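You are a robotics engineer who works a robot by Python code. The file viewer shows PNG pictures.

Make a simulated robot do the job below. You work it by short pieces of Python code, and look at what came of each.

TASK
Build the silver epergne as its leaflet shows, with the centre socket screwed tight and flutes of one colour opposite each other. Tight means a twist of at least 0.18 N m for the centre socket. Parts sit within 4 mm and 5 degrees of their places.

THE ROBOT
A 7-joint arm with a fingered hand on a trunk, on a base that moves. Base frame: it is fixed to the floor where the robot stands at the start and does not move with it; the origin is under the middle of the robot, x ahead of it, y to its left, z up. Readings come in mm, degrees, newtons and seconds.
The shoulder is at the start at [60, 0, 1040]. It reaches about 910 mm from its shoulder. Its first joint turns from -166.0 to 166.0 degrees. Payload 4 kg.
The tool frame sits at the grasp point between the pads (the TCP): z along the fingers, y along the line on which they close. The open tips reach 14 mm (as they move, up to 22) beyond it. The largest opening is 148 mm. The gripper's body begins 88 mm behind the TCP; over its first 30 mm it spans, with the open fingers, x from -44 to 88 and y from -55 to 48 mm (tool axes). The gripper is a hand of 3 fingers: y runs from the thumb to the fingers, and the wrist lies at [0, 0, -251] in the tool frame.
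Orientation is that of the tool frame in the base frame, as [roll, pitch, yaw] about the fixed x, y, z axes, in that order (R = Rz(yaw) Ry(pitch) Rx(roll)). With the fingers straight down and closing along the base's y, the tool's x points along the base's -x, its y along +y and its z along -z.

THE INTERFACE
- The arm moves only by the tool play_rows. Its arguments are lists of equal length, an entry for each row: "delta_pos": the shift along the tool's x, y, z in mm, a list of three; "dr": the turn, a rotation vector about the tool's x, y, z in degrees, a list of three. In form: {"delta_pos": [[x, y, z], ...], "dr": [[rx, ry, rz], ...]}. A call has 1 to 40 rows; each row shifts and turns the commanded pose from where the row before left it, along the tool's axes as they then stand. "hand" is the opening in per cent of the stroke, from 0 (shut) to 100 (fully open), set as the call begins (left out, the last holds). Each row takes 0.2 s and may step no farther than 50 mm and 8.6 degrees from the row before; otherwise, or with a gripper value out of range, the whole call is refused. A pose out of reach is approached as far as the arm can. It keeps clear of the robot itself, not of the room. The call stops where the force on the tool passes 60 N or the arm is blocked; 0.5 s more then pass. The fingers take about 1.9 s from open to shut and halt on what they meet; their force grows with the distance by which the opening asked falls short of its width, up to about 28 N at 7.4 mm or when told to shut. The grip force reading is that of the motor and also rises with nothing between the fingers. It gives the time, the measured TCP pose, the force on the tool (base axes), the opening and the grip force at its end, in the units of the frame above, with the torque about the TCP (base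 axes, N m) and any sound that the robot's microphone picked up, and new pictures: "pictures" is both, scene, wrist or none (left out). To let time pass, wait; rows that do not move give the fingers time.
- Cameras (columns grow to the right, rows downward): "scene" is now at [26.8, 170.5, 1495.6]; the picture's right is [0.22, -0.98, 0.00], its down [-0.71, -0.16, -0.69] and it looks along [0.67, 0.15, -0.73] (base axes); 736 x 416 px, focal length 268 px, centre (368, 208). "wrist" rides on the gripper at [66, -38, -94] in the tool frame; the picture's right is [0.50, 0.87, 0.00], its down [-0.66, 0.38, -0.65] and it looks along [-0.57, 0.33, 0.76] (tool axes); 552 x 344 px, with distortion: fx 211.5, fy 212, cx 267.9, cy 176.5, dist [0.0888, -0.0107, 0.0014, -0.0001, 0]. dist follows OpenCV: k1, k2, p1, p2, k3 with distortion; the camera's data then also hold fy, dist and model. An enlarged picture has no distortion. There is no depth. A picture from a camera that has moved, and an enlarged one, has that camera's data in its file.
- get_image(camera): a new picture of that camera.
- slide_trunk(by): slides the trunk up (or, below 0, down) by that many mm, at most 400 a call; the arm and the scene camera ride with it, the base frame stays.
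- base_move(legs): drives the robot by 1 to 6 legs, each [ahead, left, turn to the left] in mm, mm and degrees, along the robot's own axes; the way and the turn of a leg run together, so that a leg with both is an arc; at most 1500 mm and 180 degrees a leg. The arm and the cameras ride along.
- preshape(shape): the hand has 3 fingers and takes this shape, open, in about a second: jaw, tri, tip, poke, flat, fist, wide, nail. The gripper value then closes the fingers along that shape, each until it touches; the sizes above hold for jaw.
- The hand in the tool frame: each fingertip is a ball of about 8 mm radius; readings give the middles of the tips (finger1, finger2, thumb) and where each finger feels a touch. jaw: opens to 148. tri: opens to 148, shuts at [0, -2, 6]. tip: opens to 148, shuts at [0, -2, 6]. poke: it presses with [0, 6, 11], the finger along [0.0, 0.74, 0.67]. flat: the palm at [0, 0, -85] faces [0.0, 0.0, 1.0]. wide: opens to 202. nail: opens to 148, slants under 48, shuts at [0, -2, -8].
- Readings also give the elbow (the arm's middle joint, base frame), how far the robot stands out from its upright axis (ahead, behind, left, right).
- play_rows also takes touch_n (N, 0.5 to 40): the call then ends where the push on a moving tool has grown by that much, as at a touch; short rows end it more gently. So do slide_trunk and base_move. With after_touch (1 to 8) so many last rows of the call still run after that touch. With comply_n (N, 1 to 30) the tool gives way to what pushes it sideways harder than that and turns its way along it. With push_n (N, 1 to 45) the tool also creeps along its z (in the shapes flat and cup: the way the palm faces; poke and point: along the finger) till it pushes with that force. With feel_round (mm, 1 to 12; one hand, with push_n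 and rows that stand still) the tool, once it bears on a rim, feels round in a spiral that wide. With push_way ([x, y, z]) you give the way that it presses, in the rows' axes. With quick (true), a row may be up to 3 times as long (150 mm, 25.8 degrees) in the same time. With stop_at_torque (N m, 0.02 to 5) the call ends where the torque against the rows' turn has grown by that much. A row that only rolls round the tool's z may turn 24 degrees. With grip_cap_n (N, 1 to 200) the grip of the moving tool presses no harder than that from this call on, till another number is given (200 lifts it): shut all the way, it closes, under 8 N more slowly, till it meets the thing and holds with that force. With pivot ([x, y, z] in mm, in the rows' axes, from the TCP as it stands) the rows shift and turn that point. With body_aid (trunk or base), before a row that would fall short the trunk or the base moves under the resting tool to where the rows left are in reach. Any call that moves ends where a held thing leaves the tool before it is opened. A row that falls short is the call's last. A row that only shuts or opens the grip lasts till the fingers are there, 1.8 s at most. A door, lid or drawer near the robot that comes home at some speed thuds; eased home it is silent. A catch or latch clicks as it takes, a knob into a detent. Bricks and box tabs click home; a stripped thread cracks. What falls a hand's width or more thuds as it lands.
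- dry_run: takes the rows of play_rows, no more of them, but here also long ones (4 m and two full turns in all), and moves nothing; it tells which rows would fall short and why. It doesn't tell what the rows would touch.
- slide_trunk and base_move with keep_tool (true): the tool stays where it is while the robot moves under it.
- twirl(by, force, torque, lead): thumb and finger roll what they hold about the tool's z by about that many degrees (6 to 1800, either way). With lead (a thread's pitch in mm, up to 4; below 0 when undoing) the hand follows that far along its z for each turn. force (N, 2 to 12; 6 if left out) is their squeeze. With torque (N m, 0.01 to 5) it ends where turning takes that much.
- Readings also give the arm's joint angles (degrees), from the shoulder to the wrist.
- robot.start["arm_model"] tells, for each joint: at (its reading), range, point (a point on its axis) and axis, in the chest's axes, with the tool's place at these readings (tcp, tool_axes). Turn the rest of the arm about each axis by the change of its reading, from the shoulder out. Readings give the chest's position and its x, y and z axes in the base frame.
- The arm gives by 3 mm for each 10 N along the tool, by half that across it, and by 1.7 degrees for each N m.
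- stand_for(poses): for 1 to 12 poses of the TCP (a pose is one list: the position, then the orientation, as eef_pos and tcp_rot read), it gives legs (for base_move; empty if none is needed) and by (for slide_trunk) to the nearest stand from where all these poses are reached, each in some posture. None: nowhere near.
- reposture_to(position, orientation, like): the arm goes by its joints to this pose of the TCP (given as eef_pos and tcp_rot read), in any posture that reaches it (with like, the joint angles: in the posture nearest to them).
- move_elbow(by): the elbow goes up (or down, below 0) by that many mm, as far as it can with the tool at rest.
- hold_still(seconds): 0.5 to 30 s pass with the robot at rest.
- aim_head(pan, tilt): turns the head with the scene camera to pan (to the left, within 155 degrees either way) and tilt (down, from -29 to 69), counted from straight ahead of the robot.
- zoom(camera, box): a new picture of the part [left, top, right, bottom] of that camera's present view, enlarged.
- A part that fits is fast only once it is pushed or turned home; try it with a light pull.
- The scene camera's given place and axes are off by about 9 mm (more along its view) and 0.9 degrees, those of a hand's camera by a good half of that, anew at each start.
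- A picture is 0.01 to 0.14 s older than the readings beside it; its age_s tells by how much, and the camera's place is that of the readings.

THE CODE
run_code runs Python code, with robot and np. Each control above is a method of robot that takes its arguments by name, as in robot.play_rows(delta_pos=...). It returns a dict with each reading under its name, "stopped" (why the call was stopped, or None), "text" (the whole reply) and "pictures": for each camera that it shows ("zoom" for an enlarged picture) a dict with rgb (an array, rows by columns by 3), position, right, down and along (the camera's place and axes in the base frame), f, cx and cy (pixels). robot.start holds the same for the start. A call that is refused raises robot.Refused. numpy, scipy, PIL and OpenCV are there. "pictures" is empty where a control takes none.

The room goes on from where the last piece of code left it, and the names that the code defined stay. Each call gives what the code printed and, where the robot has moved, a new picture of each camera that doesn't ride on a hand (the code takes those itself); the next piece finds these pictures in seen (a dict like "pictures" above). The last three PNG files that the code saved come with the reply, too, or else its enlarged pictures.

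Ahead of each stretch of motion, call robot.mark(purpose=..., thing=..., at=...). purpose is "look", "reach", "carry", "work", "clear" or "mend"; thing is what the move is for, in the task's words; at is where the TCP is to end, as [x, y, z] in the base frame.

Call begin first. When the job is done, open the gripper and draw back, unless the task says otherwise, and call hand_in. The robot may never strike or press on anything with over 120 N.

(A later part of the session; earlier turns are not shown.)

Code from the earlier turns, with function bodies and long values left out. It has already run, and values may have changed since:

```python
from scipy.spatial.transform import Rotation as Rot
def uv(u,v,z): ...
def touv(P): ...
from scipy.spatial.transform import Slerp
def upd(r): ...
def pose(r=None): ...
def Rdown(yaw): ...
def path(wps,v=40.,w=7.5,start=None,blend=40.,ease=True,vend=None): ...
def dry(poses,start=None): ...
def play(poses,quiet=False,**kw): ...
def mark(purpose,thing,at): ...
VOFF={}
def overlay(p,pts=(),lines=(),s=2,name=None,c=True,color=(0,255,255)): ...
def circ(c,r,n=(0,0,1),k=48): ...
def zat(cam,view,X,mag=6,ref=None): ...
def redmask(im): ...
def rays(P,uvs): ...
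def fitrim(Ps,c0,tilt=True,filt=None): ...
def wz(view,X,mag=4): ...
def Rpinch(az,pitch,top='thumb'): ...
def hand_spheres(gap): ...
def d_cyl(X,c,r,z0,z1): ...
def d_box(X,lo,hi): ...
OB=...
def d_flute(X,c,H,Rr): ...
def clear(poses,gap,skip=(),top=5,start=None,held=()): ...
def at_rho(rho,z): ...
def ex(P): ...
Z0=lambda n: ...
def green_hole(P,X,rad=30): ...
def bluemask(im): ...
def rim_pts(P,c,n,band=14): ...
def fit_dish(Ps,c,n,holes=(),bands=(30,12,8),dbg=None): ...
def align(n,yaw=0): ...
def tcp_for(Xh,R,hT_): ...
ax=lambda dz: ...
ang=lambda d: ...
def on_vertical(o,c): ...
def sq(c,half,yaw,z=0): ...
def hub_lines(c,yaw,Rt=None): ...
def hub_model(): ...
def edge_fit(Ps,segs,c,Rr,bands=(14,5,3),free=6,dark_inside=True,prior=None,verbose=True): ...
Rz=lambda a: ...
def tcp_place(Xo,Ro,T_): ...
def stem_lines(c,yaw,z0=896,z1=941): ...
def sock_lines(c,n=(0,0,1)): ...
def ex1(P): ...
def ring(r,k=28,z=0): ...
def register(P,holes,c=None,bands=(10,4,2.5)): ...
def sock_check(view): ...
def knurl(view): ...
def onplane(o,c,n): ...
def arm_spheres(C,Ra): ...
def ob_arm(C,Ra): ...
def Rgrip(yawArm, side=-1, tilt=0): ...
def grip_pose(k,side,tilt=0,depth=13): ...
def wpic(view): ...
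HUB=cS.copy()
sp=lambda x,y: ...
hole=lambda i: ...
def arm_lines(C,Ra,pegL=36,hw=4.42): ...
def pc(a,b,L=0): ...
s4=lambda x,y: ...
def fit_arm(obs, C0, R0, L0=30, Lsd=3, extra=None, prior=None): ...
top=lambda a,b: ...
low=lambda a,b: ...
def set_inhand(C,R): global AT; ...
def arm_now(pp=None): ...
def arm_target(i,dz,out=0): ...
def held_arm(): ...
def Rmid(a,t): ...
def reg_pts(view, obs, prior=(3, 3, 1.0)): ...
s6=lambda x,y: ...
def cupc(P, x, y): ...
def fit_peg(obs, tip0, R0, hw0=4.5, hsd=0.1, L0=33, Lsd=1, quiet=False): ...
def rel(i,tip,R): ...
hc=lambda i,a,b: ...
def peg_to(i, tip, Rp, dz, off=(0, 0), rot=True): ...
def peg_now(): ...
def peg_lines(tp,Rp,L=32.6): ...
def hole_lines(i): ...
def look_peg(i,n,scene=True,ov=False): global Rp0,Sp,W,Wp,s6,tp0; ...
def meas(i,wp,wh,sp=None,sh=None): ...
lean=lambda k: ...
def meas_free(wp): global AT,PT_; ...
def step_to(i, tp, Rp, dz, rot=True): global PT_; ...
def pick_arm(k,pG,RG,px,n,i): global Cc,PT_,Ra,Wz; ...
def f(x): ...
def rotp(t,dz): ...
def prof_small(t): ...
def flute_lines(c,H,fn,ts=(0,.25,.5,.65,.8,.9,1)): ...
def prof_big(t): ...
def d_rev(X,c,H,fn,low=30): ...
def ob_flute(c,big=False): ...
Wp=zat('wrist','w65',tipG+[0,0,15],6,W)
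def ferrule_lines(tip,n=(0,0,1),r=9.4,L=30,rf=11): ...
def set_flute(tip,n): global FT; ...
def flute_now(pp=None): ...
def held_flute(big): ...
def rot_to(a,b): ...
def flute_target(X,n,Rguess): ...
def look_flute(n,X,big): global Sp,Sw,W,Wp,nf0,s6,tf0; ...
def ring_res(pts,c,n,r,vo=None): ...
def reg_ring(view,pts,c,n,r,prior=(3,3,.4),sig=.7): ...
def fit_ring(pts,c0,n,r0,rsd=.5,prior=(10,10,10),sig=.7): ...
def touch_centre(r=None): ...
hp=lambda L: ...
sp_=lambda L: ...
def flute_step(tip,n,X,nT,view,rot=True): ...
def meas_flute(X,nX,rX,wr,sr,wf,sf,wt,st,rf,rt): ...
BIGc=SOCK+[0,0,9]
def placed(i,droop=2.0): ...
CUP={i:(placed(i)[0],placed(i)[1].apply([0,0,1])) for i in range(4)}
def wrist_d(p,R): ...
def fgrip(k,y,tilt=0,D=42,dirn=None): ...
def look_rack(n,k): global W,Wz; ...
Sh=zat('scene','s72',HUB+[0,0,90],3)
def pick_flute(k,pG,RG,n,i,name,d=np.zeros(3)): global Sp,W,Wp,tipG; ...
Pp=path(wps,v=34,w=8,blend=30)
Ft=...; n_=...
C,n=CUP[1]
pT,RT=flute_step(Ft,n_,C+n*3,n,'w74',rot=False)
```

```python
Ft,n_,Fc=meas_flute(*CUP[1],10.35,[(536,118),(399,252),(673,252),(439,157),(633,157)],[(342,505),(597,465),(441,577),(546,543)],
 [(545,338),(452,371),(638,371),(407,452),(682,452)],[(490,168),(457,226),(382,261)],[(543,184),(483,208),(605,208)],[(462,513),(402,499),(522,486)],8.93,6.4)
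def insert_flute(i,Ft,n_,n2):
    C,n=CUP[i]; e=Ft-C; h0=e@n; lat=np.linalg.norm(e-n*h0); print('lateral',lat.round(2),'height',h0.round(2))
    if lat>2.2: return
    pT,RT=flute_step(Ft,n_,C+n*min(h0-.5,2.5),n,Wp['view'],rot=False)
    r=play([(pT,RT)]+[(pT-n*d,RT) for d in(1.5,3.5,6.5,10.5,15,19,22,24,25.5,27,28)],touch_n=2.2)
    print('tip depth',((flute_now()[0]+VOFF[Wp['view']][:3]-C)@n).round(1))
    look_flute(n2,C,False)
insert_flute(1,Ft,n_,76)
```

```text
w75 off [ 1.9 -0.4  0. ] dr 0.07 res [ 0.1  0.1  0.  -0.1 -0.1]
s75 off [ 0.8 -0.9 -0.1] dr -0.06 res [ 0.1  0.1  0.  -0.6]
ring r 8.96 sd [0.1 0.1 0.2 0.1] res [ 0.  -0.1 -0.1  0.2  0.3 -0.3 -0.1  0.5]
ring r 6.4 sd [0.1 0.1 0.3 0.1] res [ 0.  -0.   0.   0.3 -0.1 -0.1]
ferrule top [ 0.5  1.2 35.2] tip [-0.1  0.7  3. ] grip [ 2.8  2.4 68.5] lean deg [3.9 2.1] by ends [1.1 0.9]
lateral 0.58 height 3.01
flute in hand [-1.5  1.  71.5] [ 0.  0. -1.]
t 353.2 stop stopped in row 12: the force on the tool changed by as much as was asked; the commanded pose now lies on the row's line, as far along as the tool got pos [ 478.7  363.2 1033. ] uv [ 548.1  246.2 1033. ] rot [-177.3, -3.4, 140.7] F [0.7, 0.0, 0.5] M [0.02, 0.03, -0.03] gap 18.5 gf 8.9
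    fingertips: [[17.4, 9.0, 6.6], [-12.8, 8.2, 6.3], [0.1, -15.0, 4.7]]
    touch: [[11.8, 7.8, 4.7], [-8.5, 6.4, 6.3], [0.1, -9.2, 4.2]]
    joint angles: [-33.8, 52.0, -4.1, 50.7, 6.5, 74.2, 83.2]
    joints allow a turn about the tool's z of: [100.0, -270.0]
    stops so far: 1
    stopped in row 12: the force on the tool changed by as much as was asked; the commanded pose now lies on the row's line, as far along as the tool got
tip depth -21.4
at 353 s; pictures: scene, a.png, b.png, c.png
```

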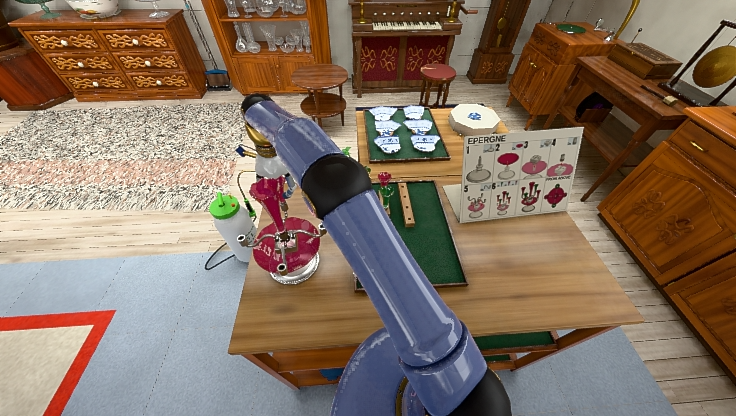

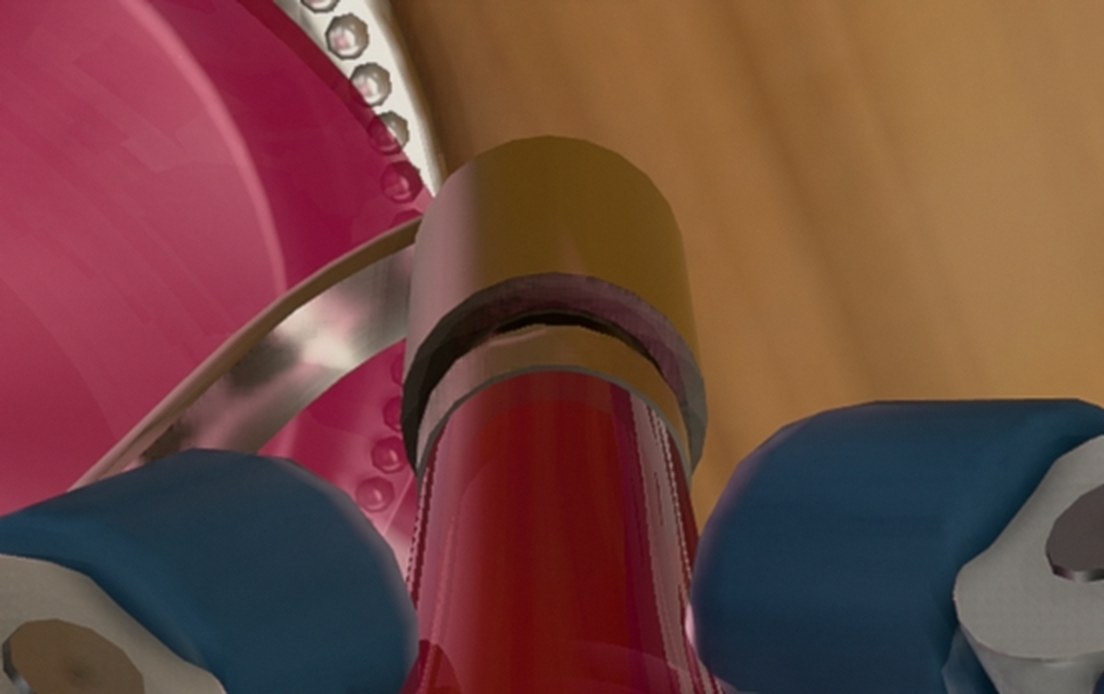

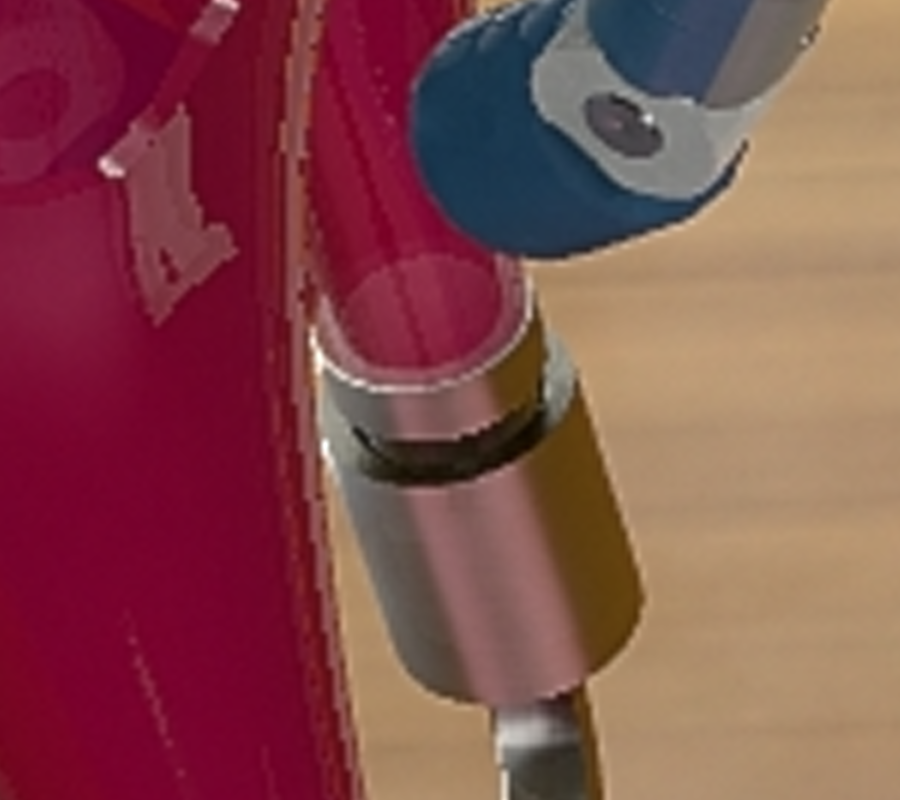

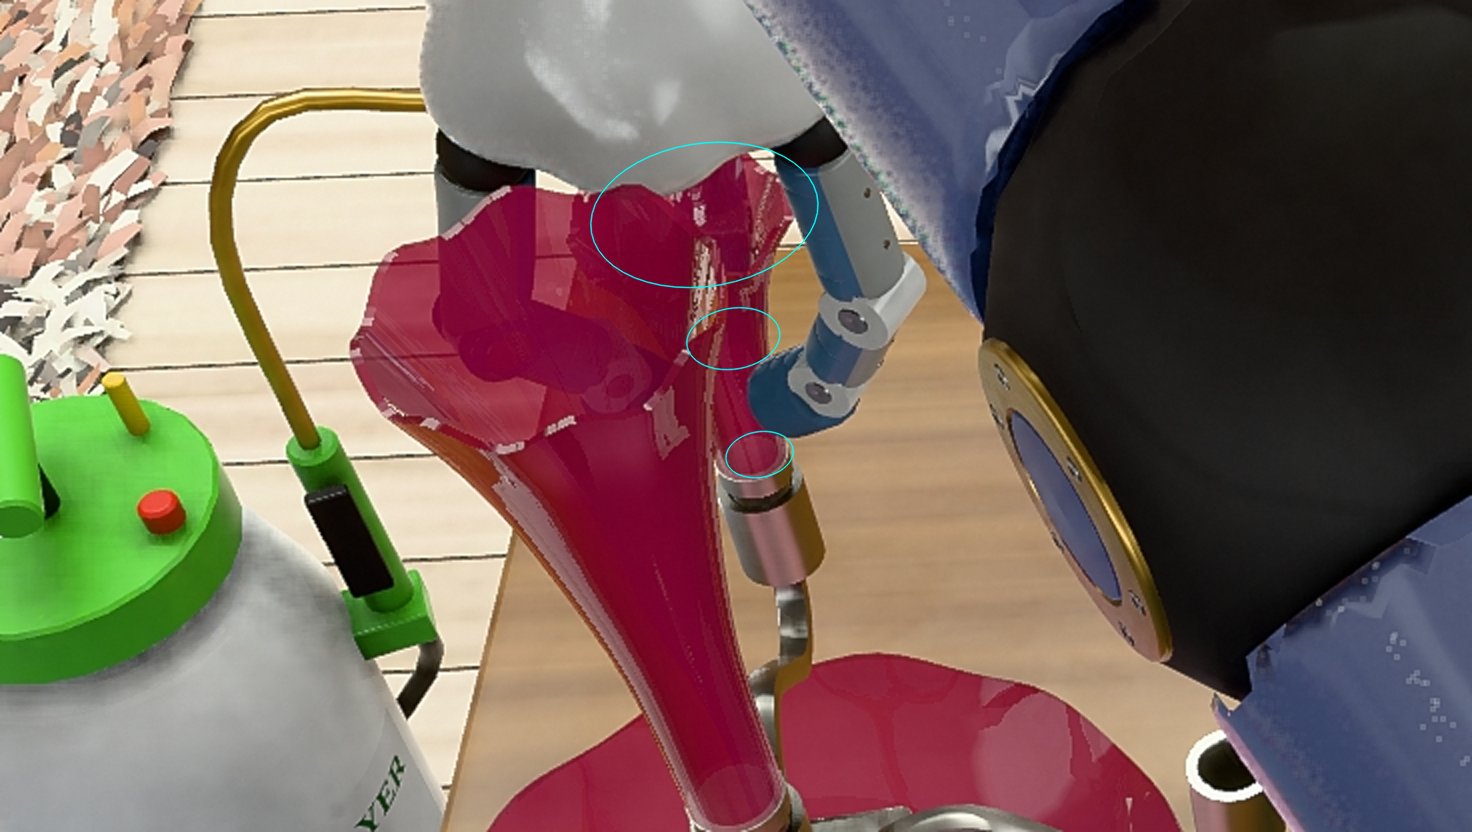

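```python
def placed_flute(i):
    C,n=CUP[i]; OB['p%d'%i]=ob_flute(C+n*10+n*[1,1,0]*65)
placed_flute(1)
p0,R0=pose(); n=CUP[1][1]; pG,RG=fgrip('fG2',13); sl=Slerp([0,1],Rot.concatenate([R0,RG]))
wps=[(p0+n*45,R0),(p0+n*72+uv(8,0,0),R0),(uv(660,270,1108),sl(.1)),(uv(800,305,1060),sl(.75)),(pG+[0,0,100]+uv(-6,0,0),RG),(pG+[0,0,60],RG)]
Pp=path(wps,v=40,w=8,blend=14); print(len(Pp),dry(Pp)[:100]); clear(Pp,74,top=5); print([touv(a).round().tolist() for a,b in Pp[:6]])
```

```text
14 every row is in reach
fingertips at the last pose, as now bent (base frame): [[752.0, 512.0, 958.0],
clear [((8.2, 'th', 2), 'p1'), ((17.1, 'f1', 14), 'fG2'), ((30.6, 'f1', 14), 'fR2'), ((30.6, 'palm', 1), 'big'), ((48.6, 'f2', 1), 'armP1')]
[[548.0, 247.0, 1050.0], [551.0, 248.0, 1088.0], [577.0, 253.0, 1106.0], [614.0, 261.0, 1107.0], [652.0, 268.0, 1108.0], [685.0, 276.0, 1099.0]]
at 353 s; pictures: scene
```

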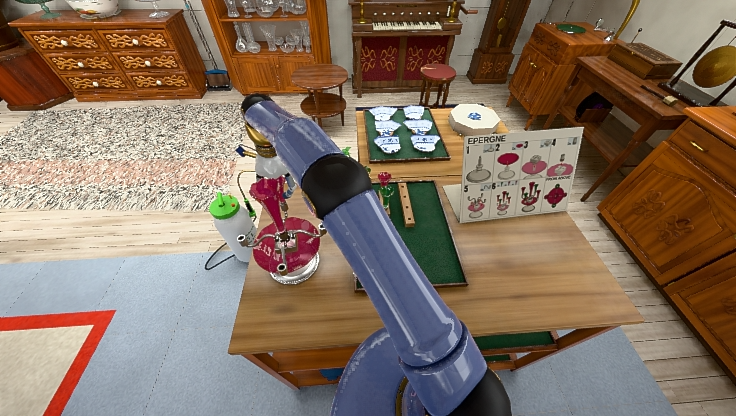

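```python
def leave(i,name,n2,hand=52):
    mark('clear',name,pose()[0]+CUP[i][1]*75)
    r=upd(robot.play_rows(**Z0(4),hand=hand)); print('gap',r['finger_gap'],r['wrist_force'])
    p0,R0=pose(); n=CUP[i][1]
    return [(p0+n*z,R0) for z in(10,34,58,74)]
up=leave(1,'small red flute',77); p0,R0=pose()
wps=[(uv(660,270,1112),sl(.1)),(uv(800,305,1060),sl(.75)),(pG+[0,0,100]+uv(-6,0,0),RG),(pG+[0,0,60],RG)]
Pp=up+path(wps,v=40,w=8,blend=25,start=up[-1]); clear(Pp,76,top=3)
mark('reach','green flute',pG)
r=play(Pp); look_rack(77,'fG2')
def look_ep(n,done):
    global Sh
    Sh=zat('scene','s%d'%n,HUB+[0,0,100],3); overlay(Sh,lines=sum([arm_lines(*placed(i),13)[:1] for i in range(4)],[])+flute_lines(BIGc,154.5,prof_big,(1,))+[CUP[i][0]+align(CUP[i][1]).inv().apply(circ([0,0,89],25)) for i in done],s=2,name='b.png')
look_ep(77,[1])
```

```text
gap 76.2 [-0.1, -0.3, 0.6]
clear [((10.9, 'th', 3), 'p1'), ((17.9, 'f2', 17), 'fG2'), ((29.7, 'palm', 1), 'big')]
t 359.1 stop None pos [771.4 509.  967.1] uv [866.1 322.4 967.1] rot [179.8, 0.2, -167.1] F [1.0, 0.0, -0.6] M [0.01, 0.01, 0.0] gap 76.3 gf 0.0
    fingertips: [[40.6, 23.5, 5.7], [-39.5, 23.6, 6.2], [-0.1, -45.8, 6.2]]
    joint angles: [-1.2, 50.9, 2.1, 64.5, -1.9, 64.3, 4.7]
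    joints allow a turn about the tool's z of: [190.0, -200.0]
    stops so far: 1
at 359 s; pictures: scene, a.png, b.png
```

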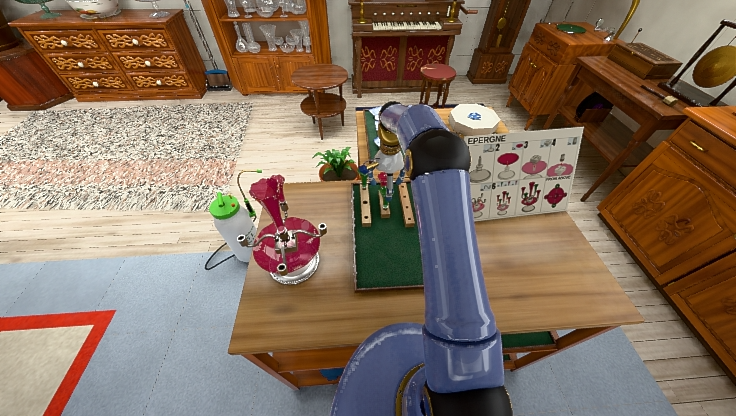

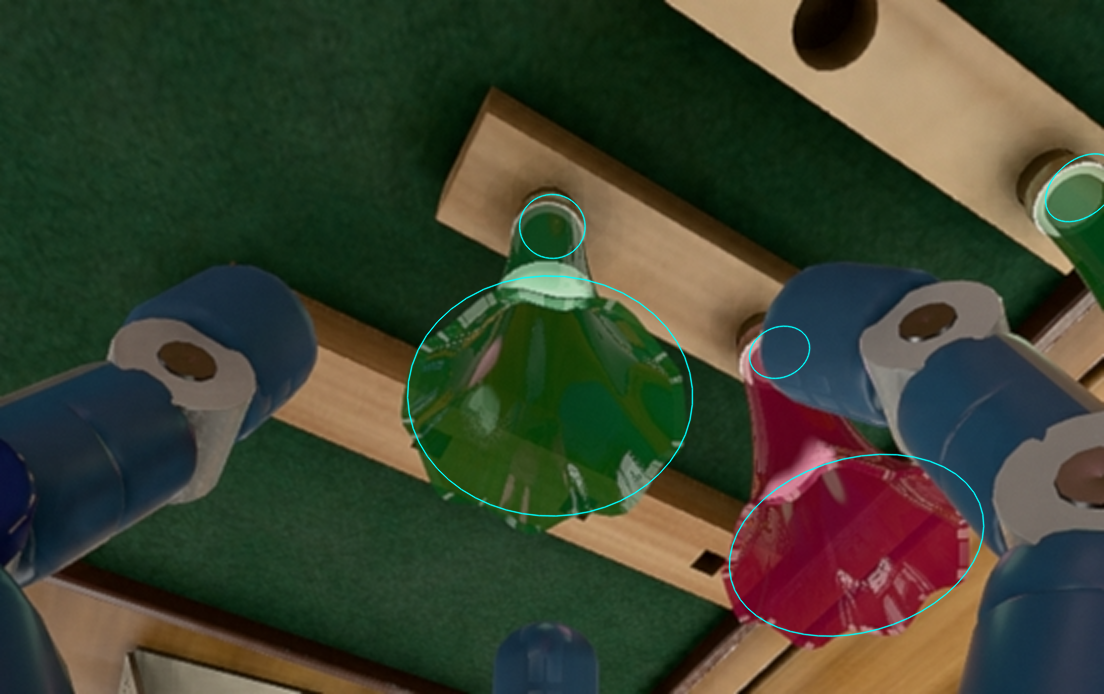

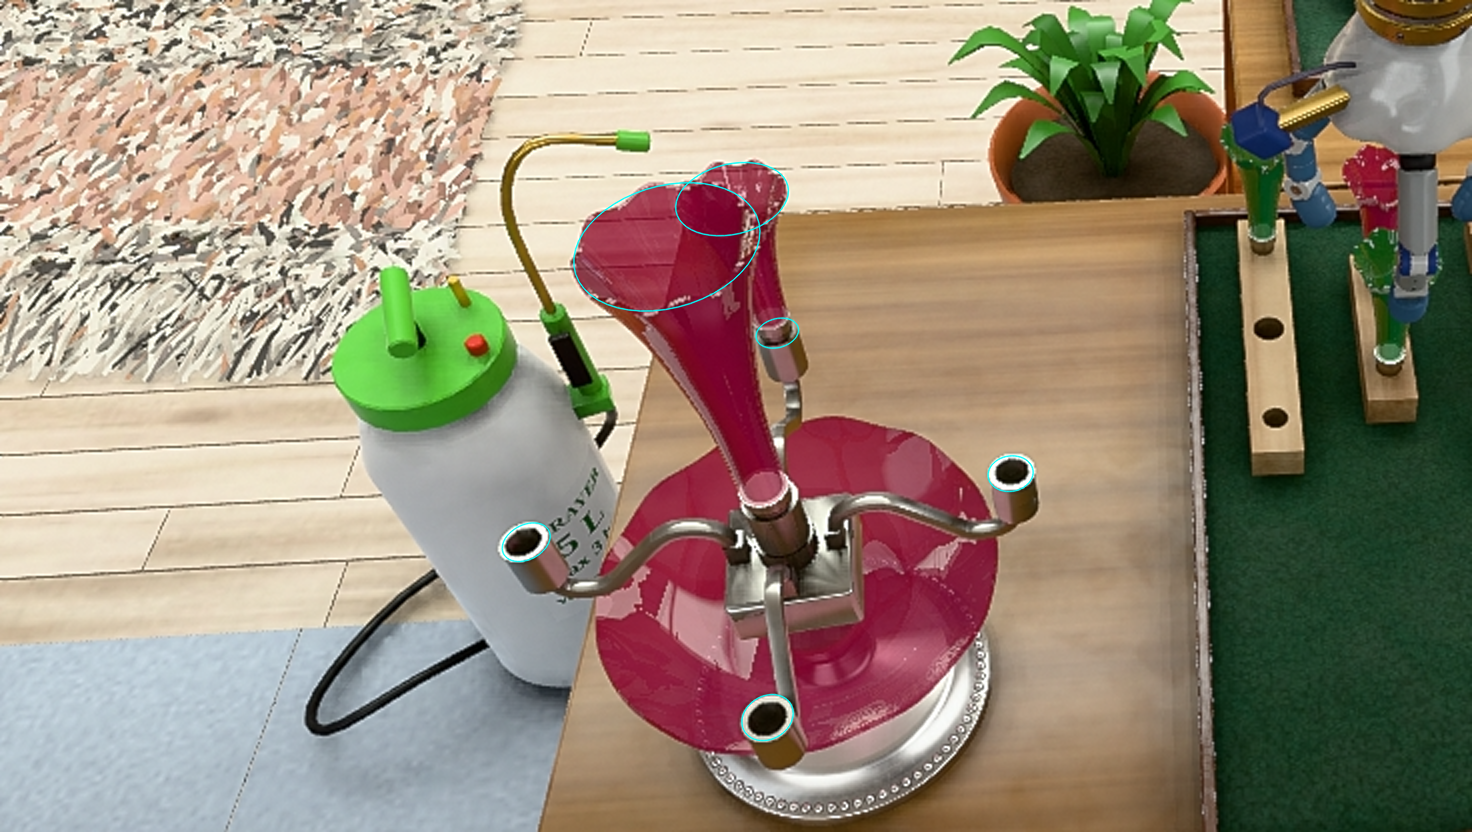

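```python
pick_flute('fG2',pG,RG,78,2,'green flute',uv(.9,-.2,0))
p0,R0=pose(); C,n=CUP[2]
pT,RT=flute_target(C+n*7,n,Rdown(50.5)); print(touv(pT),wrist_d(pT,RT)); sl=Slerp([0,1],Rot.concatenate([R0,RT]))
wps=[(uv(840,270,1010),R0),(uv(720,75,1085),sl(.4)),(uv(570,8,1088),sl(.8)),(uv(455,60,1085),RT),(pT+[0,0,14]+uv(-1,-6,0),RT),(pT,RT)]
Pp=path(wps,v=40,w=8,blend=45); print(len(Pp),dry(Pp+[(pT-n*30,RT),(pT+n*45,RT)])[:200]); clear(Pp,19,held=held_flute(False),top=6); print(max(wrist_d(*x) for x in Pp))
```

```text
None [-0.1 -2.5 -3.4]
t 365.8 stop None pos [773.3 505.4 900. ] uv [867.2 318.5 900. ] rot [-179.9, 0.1, -167.2] F [0.3, 0.1, -0.8] M [0.0, 0.01, 0.01] gap 18.1 gf 9.1
    mean force: [-0.01, 0.18, -0.01]
    fingertips: [[16.5, 7.9, 6.1], [-15.9, 8.8, 5.2], [0.9, -13.8, 5.3]]
    touch: [[11.3, 6.1, 4.7], [-10.9, 7.1, 5.2], [-0.8, -8.0, 5.0]]
    joint angles: [-1.1, 56.0, 1.9, 67.2, -2.0, 57.1, 4.6]
    joints allow a turn about the tool's z of: [190.0, -200.0]
    stops so far: 1
flute in hand [ 0.3  3.3 70.9] [-0. -0. -1.]
t 367.6 stop None pos [772.6 504.7 944.8] uv [866.3 318.  944.8] rot [-179.9, 0.1, -167.2] F [-0.2, 0.0, 0.1] M [-0.04, 0.0, 0.01] gap 18.1 gf 9.2
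    fingertips: [[16.5, 7.9, 6.1], [-17.5, 9.3, 5.9], [0.9, -13.8, 5.3]]
    touch: [[10.3, 6.1, 5.0], [-11.3, 7.1, 4.5], [-1.3, -8.0, 4.7]]
    joint angles: [-1.1, 52.1, 2.0, 66.2, -1.9, 62.0, 4.6]
    joints allow a turn about the tool's z of: [190.0, -200.0]
    stops so far: 1
[ 452.7  121.9 1060.9] 629.9142231267198
20 every row is in reach
fingertips at the last pose, as now bent (base frame): [[398.0, 211.0, 1101.0], [418.0, 237.0, 1102.0], [425.0, 210.0, 1102.0]]
clear [((3.7, 'peg', 20), 'armP2'), ((26.3, 'f2', 16), 'big'), ((29.2, 'peg', 1), 'rack2'), ((30.3, 'peg', 14), 'armP3'), ((33.9, 'f2', 1), 'fR2'), ((49.7, 'peg', 1), 'trayfloor')]
630.4469771212011
at 368 s; pictures: scene, a.png, b.png
```

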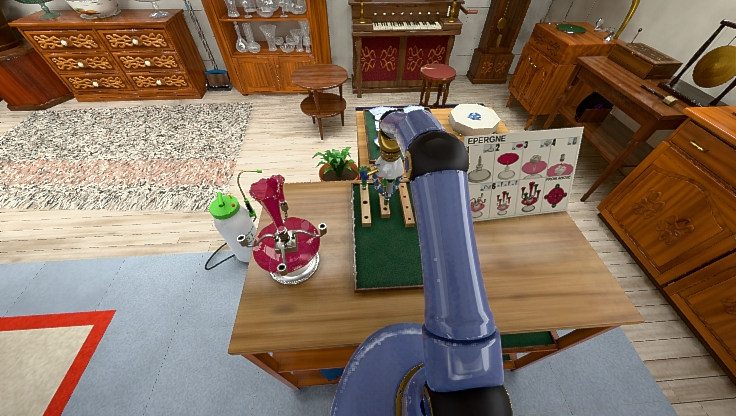

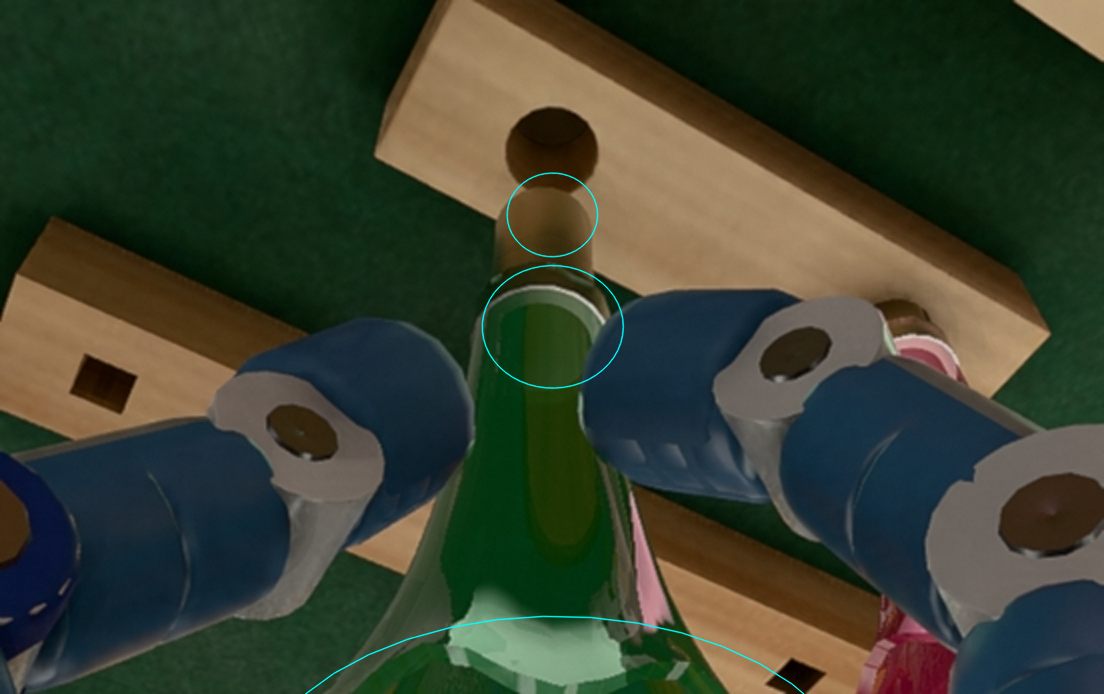

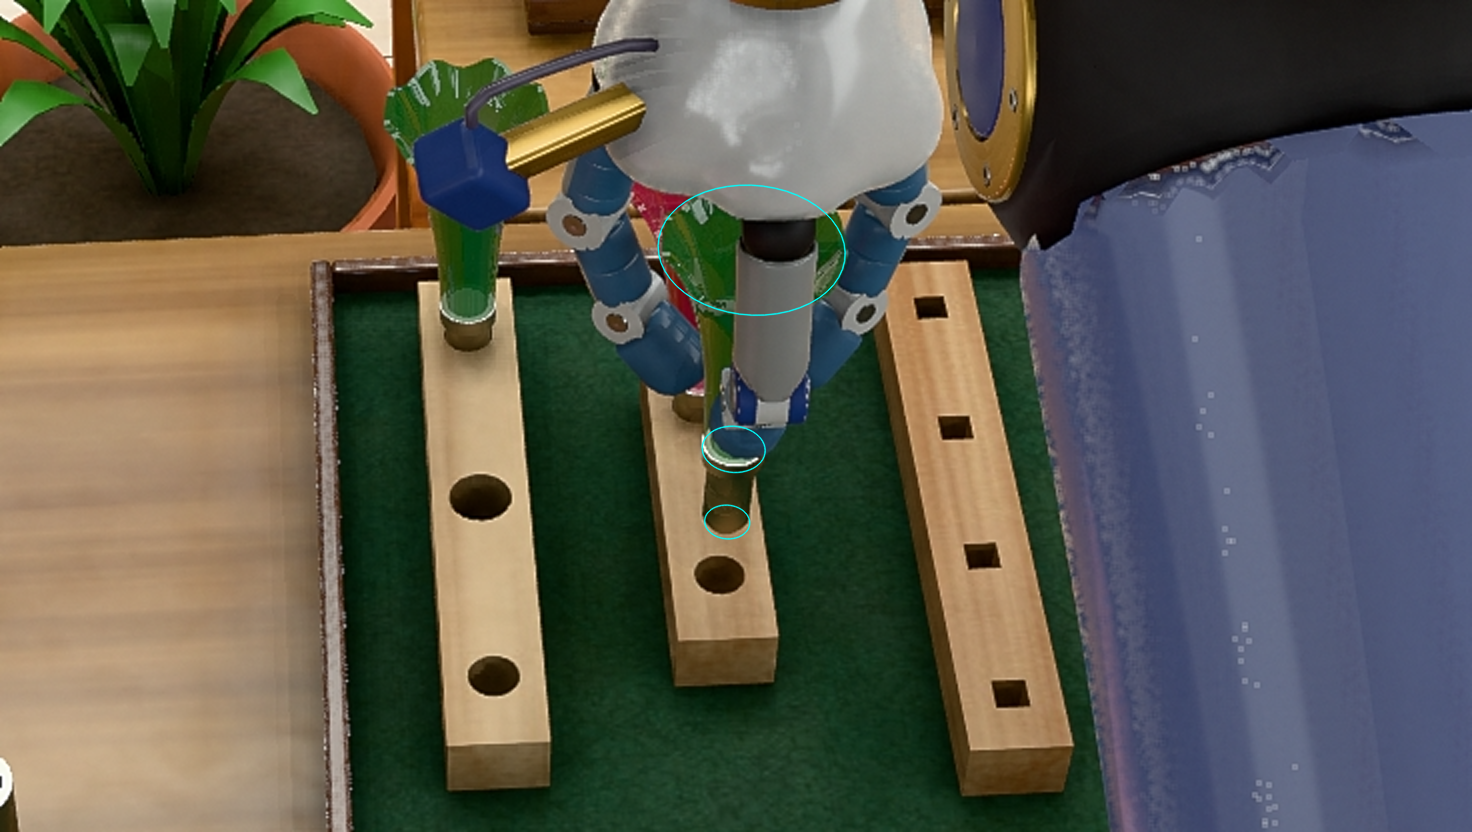

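```python
wps=[(uv(840,270,1010),R0),(uv(720,70,1085),sl(.4)),(uv(570,-2,1088),sl(.8)),(uv(448,52,1085),RT),(pT+[0,0,14]+uv(-2,-6,0),RT),(pT,RT)]
Pp=path(wps,v=40,w=8,blend=45); clear(Pp,19,held=held_flute(False),top=3)
r=play(Pp); look_flute(79,C,False)
```

```text
clear [((3.7, 'peg', 20), 'armP2'), ((29.3, 'peg', 1), 'rack2'), ((31.9, 'peg', 14), 'armP3')]
t 372.0 stop None pos [ 416.2  218.8 1062.1] uv [ 454.8  119.6 1062.1] rot [-178.8, 1.6, -129.2] F [0.0, 0.1, 0.0] M [-0.02, 0.01, 0.04] gap 18.1 gf 9.1
    fingertips: [[16.5, 9.2, 5.5], [-15.9, 8.7, 6.4], [0.5, -12.4, 4.6]]
    touch: [[10.9, 7.5, 5.2], [-11.5, 8.4, 5.7], [-1.1, -6.9, 5.2]]
    joint angles: [-39.9, 49.1, 18.7, 52.7, -15.4, 81.7, 18.5]
    joints allow a turn about the tool's z of: [170.0, -200.0]
    stops so far: 1
at 372 s; pictures: scene, a.png, b.png, c.png
```

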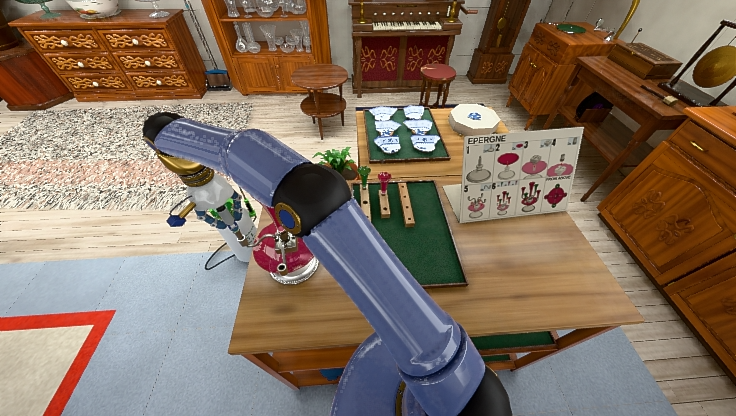

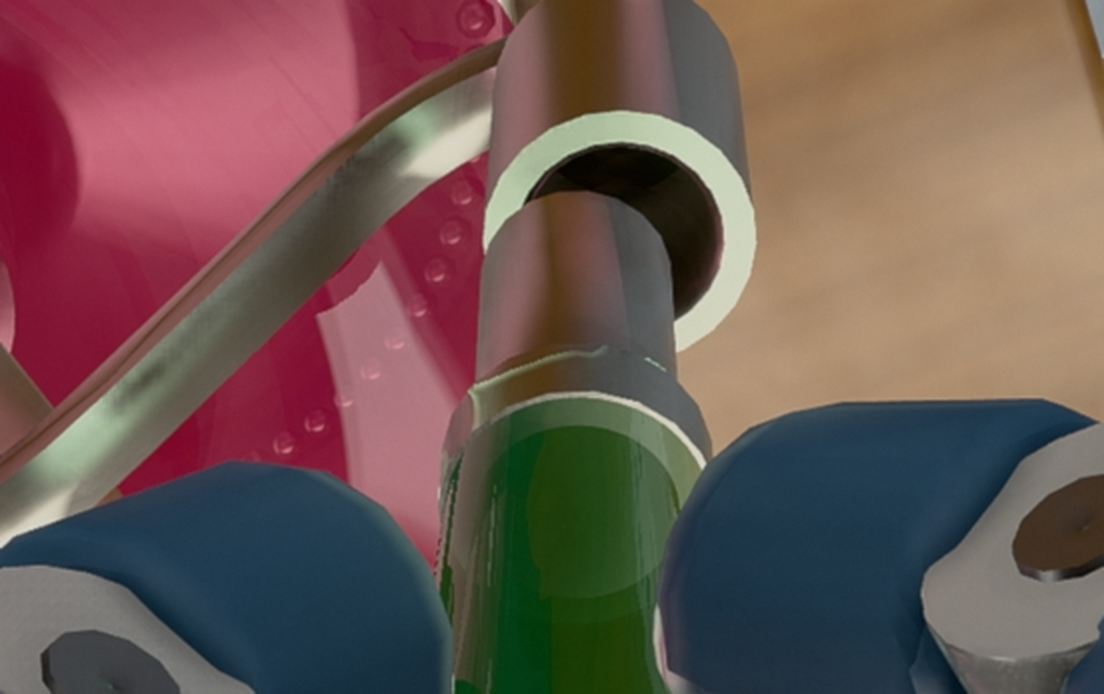

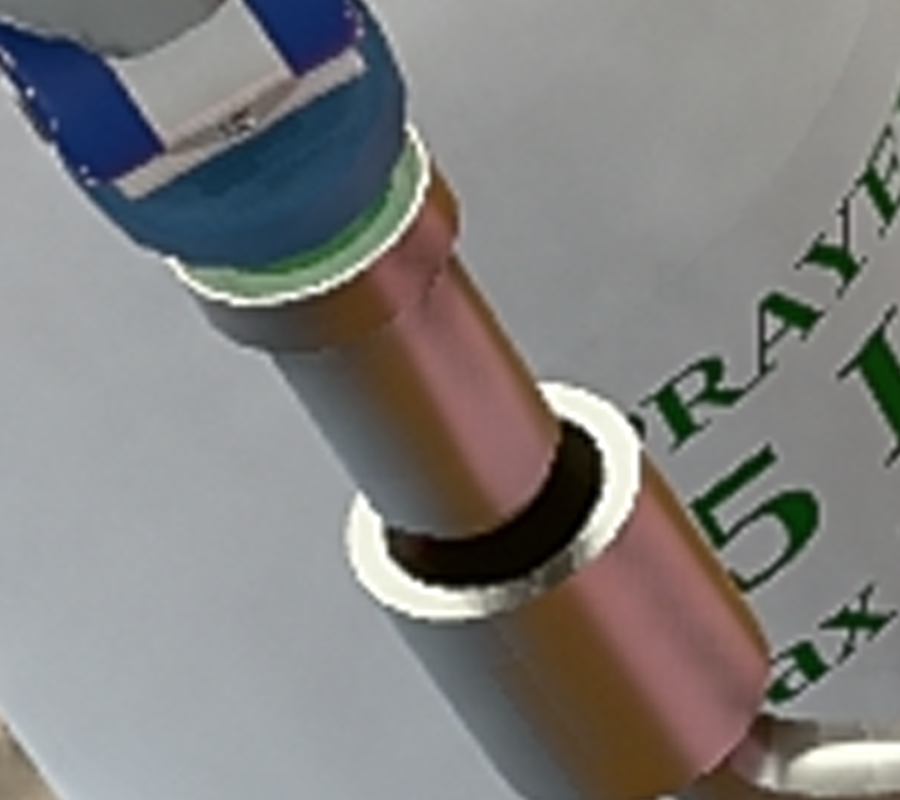

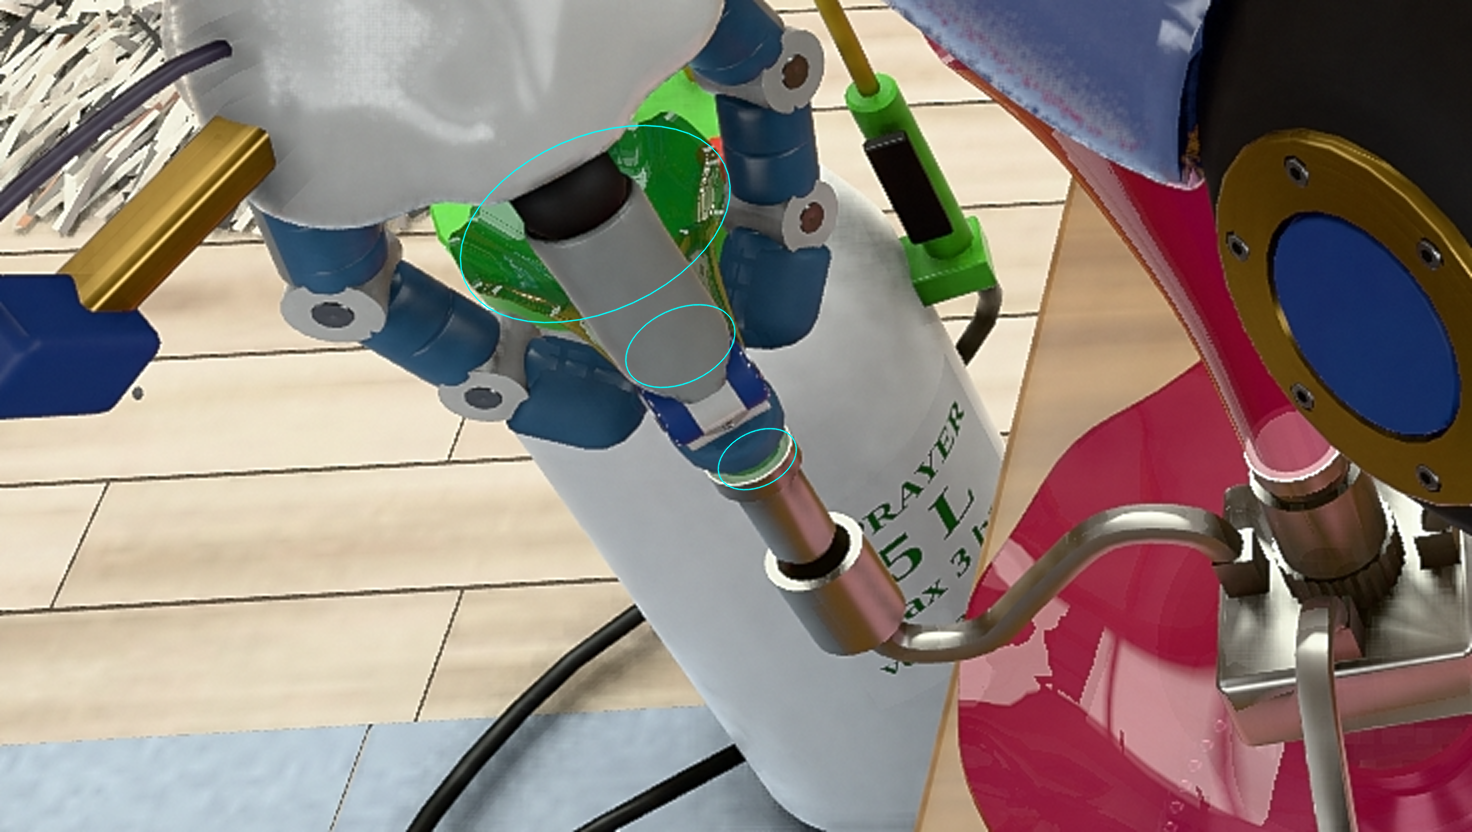

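```python
Ft,n_,Fc=meas_flute(*CUP[2],10.35,[(620,110),(484,238),(757,240),(523,148),(718,148)],[(346,540),(641,460),(450,620),(580,572),(565,381)],
 [(575,391),(482,423),(668,423),(706,463)],[(430,165),(385,248),(255,307),(190,285)],[(578,190),(518,212),(640,214)],[(452,539),(400,528),(525,505)],8.95,6.4)
print('cup lean',np.degrees(touv(CUP[2][1])[:2]).round(1),'pred lean',np.degrees(touv(nf0)[:2]).round(1))
def to_mouth(i,Ft,Fc,n2,rot=False):
    C,n=CUP[i]; a=(Fc-Ft)/np.linalg.norm(Fc-Ft); nn=(a+nf0)/np.linalg.norm(a+nf0); print('lean used',np.degrees(touv(nn)[:2]).round(1))
    pT,RT=flute_step(Ft,nn,C+n*3,n,Wp['view'],rot=rot)
    r=play([((pose()[0]+pT)/2+[0,0,.8],Slerp([0,1],Rot.concatenate([pose()[1],RT]))(.6)),(pT,RT)]); print(touv(pT).round(1))
    look_flute(n2,C,False)
assert np.linalg.norm(Ft-CUP[2][0])<14
to_mouth(2,Ft,Fc,80)
```

```text
w79 off [ 2.  -0.3 -0. ] dr 0.1 res [-0.  -0.2  0.3  0.4 -0.3]
s79 off [ 1.   0.3 -0. ] dr 0.23 res [ 0.3 -0.3  0.2  0.2  0.5]
ring r 8.98 sd [0.1 0.2 0.3 0.1] res [ 0.4 -0.1 -1.3  0.9  0.2 -0.3  1.1  0.3]
ring r 6.39 sd [0.1 0.3 0.4 0.1] res [-0.1 -0.2 -0.1  0.8  0.4  0.1]
ferrule top [ 1.2 -2.6 41.4] tip [ 1.9 -3.1  8.9] grip [ 0.7 -2.1 73.5] lean deg [-0.9  0.9] by ends [-1.4  0.8]
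cup lean [-2.  -0.3] pred lean [-1.9 -0. ]
lean used [-1.6  0.4]
flute in hand [ 1.8  4.3 70.1] [-0.  0. -1.]
t 372.9 stop None pos [ 412.3  221.3 1057.2] uv [ 451.5  122.9 1057.2] rot [-178.8, 1.7, -129.1] F [0.3, 0.0, -0.3] M [-0.02, 0.02, 0.0] gap 18.1 gf 9.2
    fingertips: [[16.5, 9.2, 5.5], [-15.9, 8.7, 6.4], [0.5, -12.4, 4.6]]
    touch: [[10.7, 6.2, 4.9], [-11.6, 8.9, 5.2], [-1.4, -7.4, 4.5]]
    joint angles: [-40.0, 50.2, 18.6, 51.5, -15.5, 81.8, 18.3]
    joints allow a turn about the tool's z of: [170.0, -200.0]
    stops so far: 1
[ 452.7  122.6 1056.2]
at 373 s; pictures: scene, a.png, b.png, c.png
```

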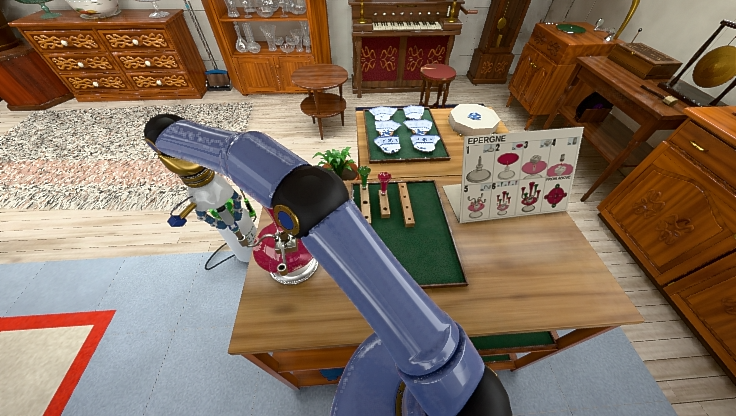

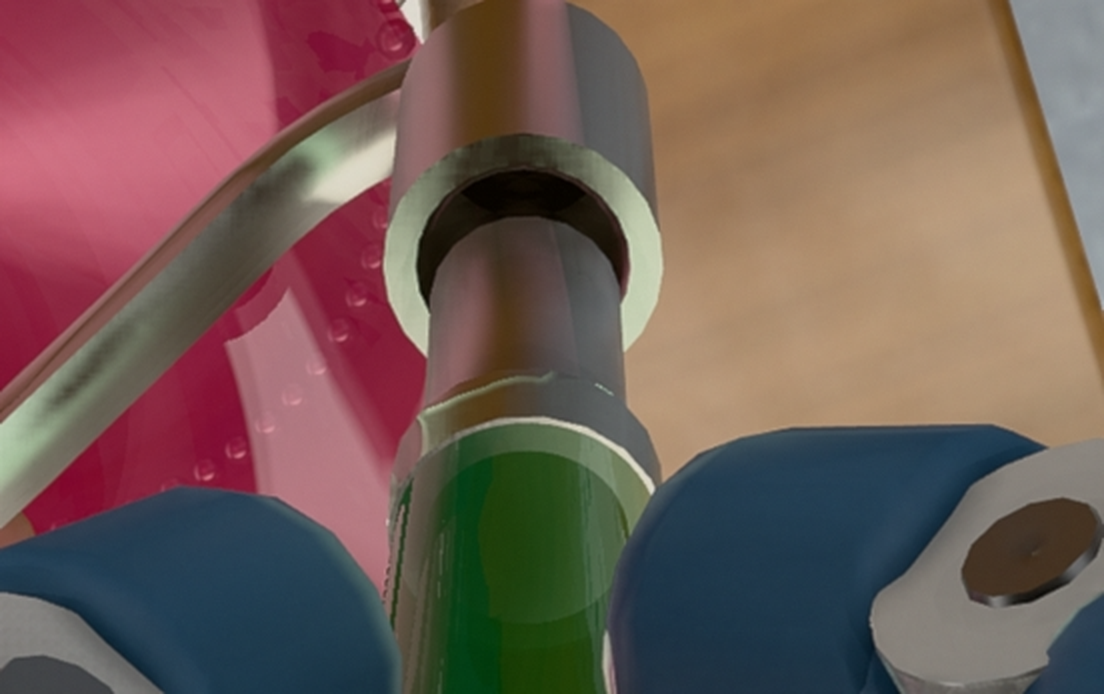

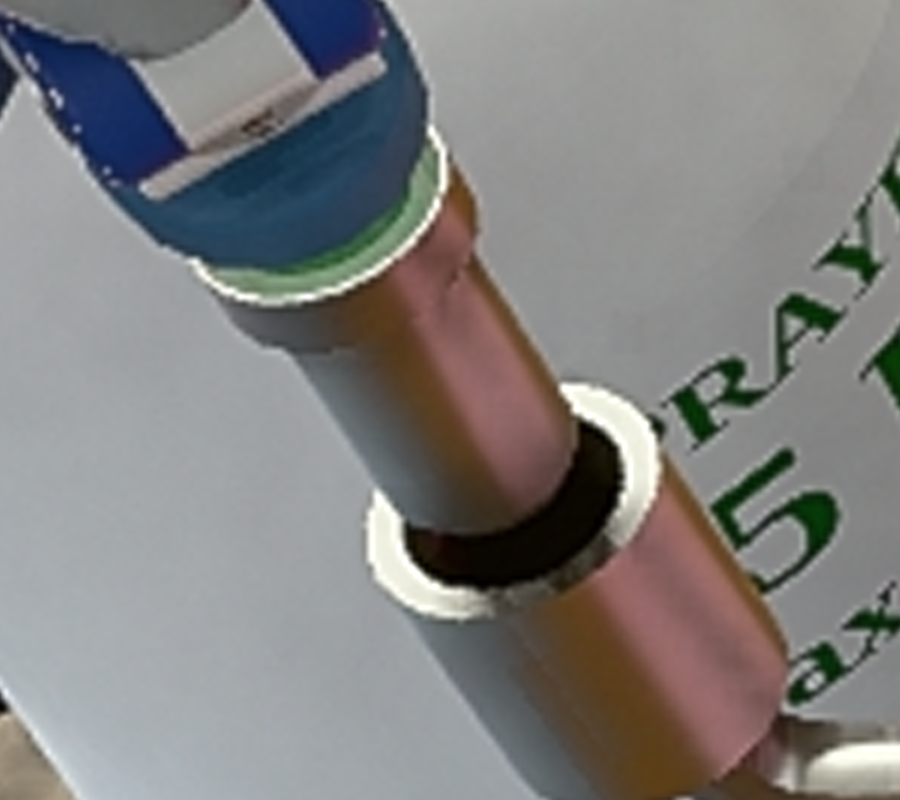

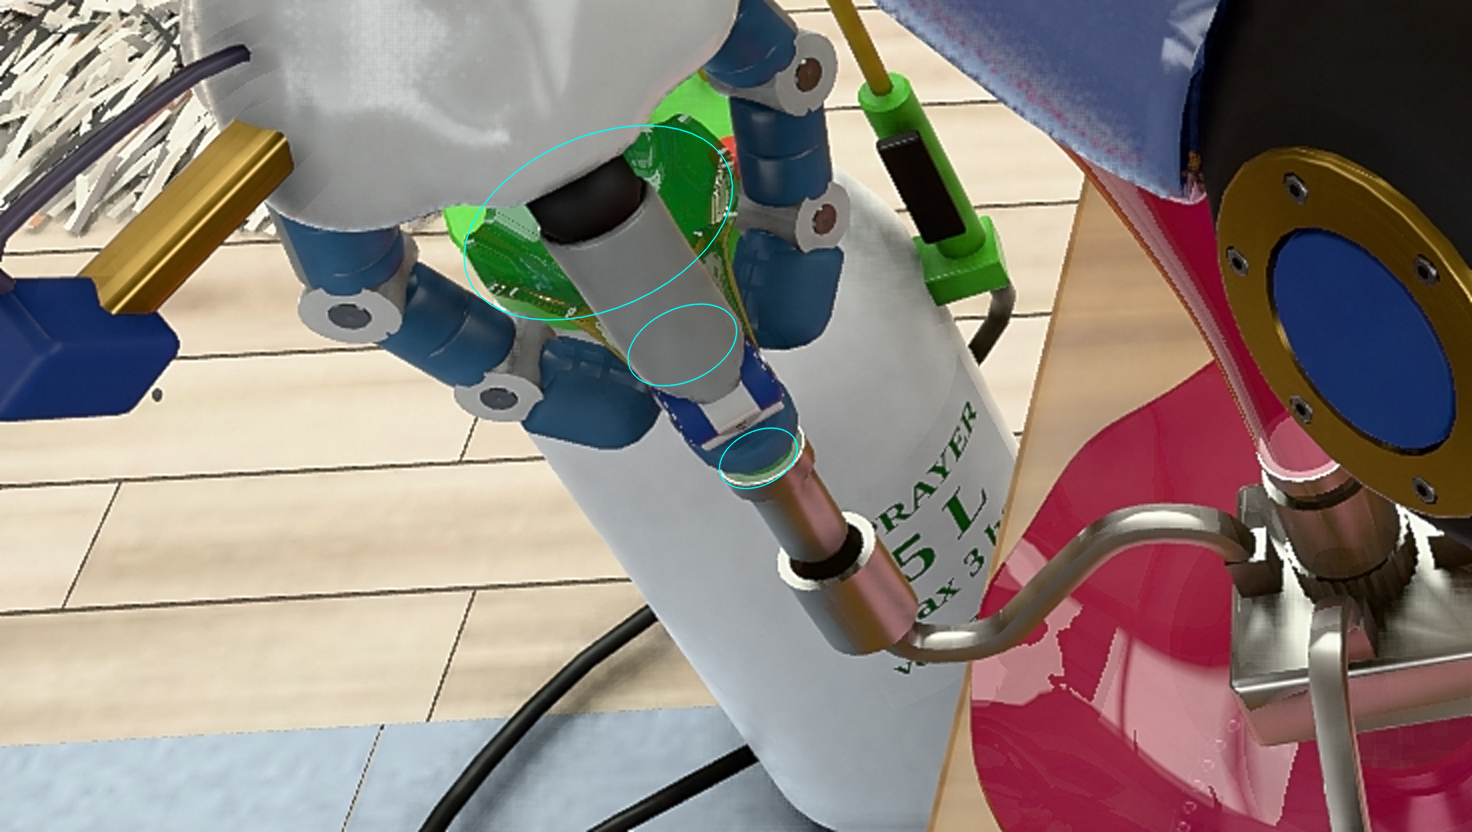

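```python
Ft,n_,Fc=meas_flute(*CUP[2],10.4,[(523,133),(384,263),(663,263),(424,171),(623,171)],[(366,538),(661,458),(470,619),(600,571),(585,380)],
 [(524,415),(431,447),(617,447),(655,487)],[(448,165),(403,247),(274,306),(209,285)],[(527,215),(467,237),(589,239)],[(470,536),(418,525),(543,502)],8.95,6.4)
insert_flute(2,Ft,nf0,81)
```

```text
w80 off [ 0.5 -0.9 -0. ] dr 0.07 res [-0.3  0.  -0.   0.1  0.2]
s80 off [ 1.   0.1 -0. ] dr 0.18 res [ 0.2 -0.3  0.2  0.2  0.4]
ring r 8.98 sd [0.1 0.2 0.3 0.1] res [ 0.4 -0.2 -1.3  0.9  0.3 -0.3  1.2  0.5]
ring r 6.41 sd [0.1 0.2 0.4 0.1] res [-0.3 -0.2  0.   0.7  0.7  0.4]
ferrule top [-1.2  0.4 37.2] tip [-0.2  0.1  4.6] grip [-4.1  0.6 68.6] lean deg [-5.2  0.3] by ends [-1.8  0.5]
lateral 0.18 height 4.61
flute in hand [-0.5  3.1 69.6] [-0.  0. -1.]
t 375.7 stop stopped in row 12: the force on the tool changed by as much as was asked; the commanded pose now lies on the row's line, as far along as the tool got pos [ 412.7  222.1 1030.2] uv [ 452.1  123.6 1030.2] rot [-178.9, 1.7, -129.1] F [1.2, -0.5, 0.8] M [-0.04, 0.03, 0.01] gap 17.4 gf 8.5
    fingertips: [[14.5, 8.3, 5.8], [-15.9, 8.7, 6.4], [0.5, -12.4, 4.6]]
    touch: [[12.0, 7.0, 6.0], [-10.5, 8.8, 5.7], [-0.3, -6.4, 4.7]]
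    joint angles: [-39.6, 50.8, 18.3, 55.1, -15.7, 77.5, 18.7]
    joints allow a turn about the tool's z of: [170.0, -200.0]
    stops so far: 1
    stopped in row 12: the force on the tool changed by as much as was asked; the commanded pose now lies on the row's line, as far along as the tool got
tip depth -22.4
at 376 s; pictures: scene, a.png, b.png, c.png
```

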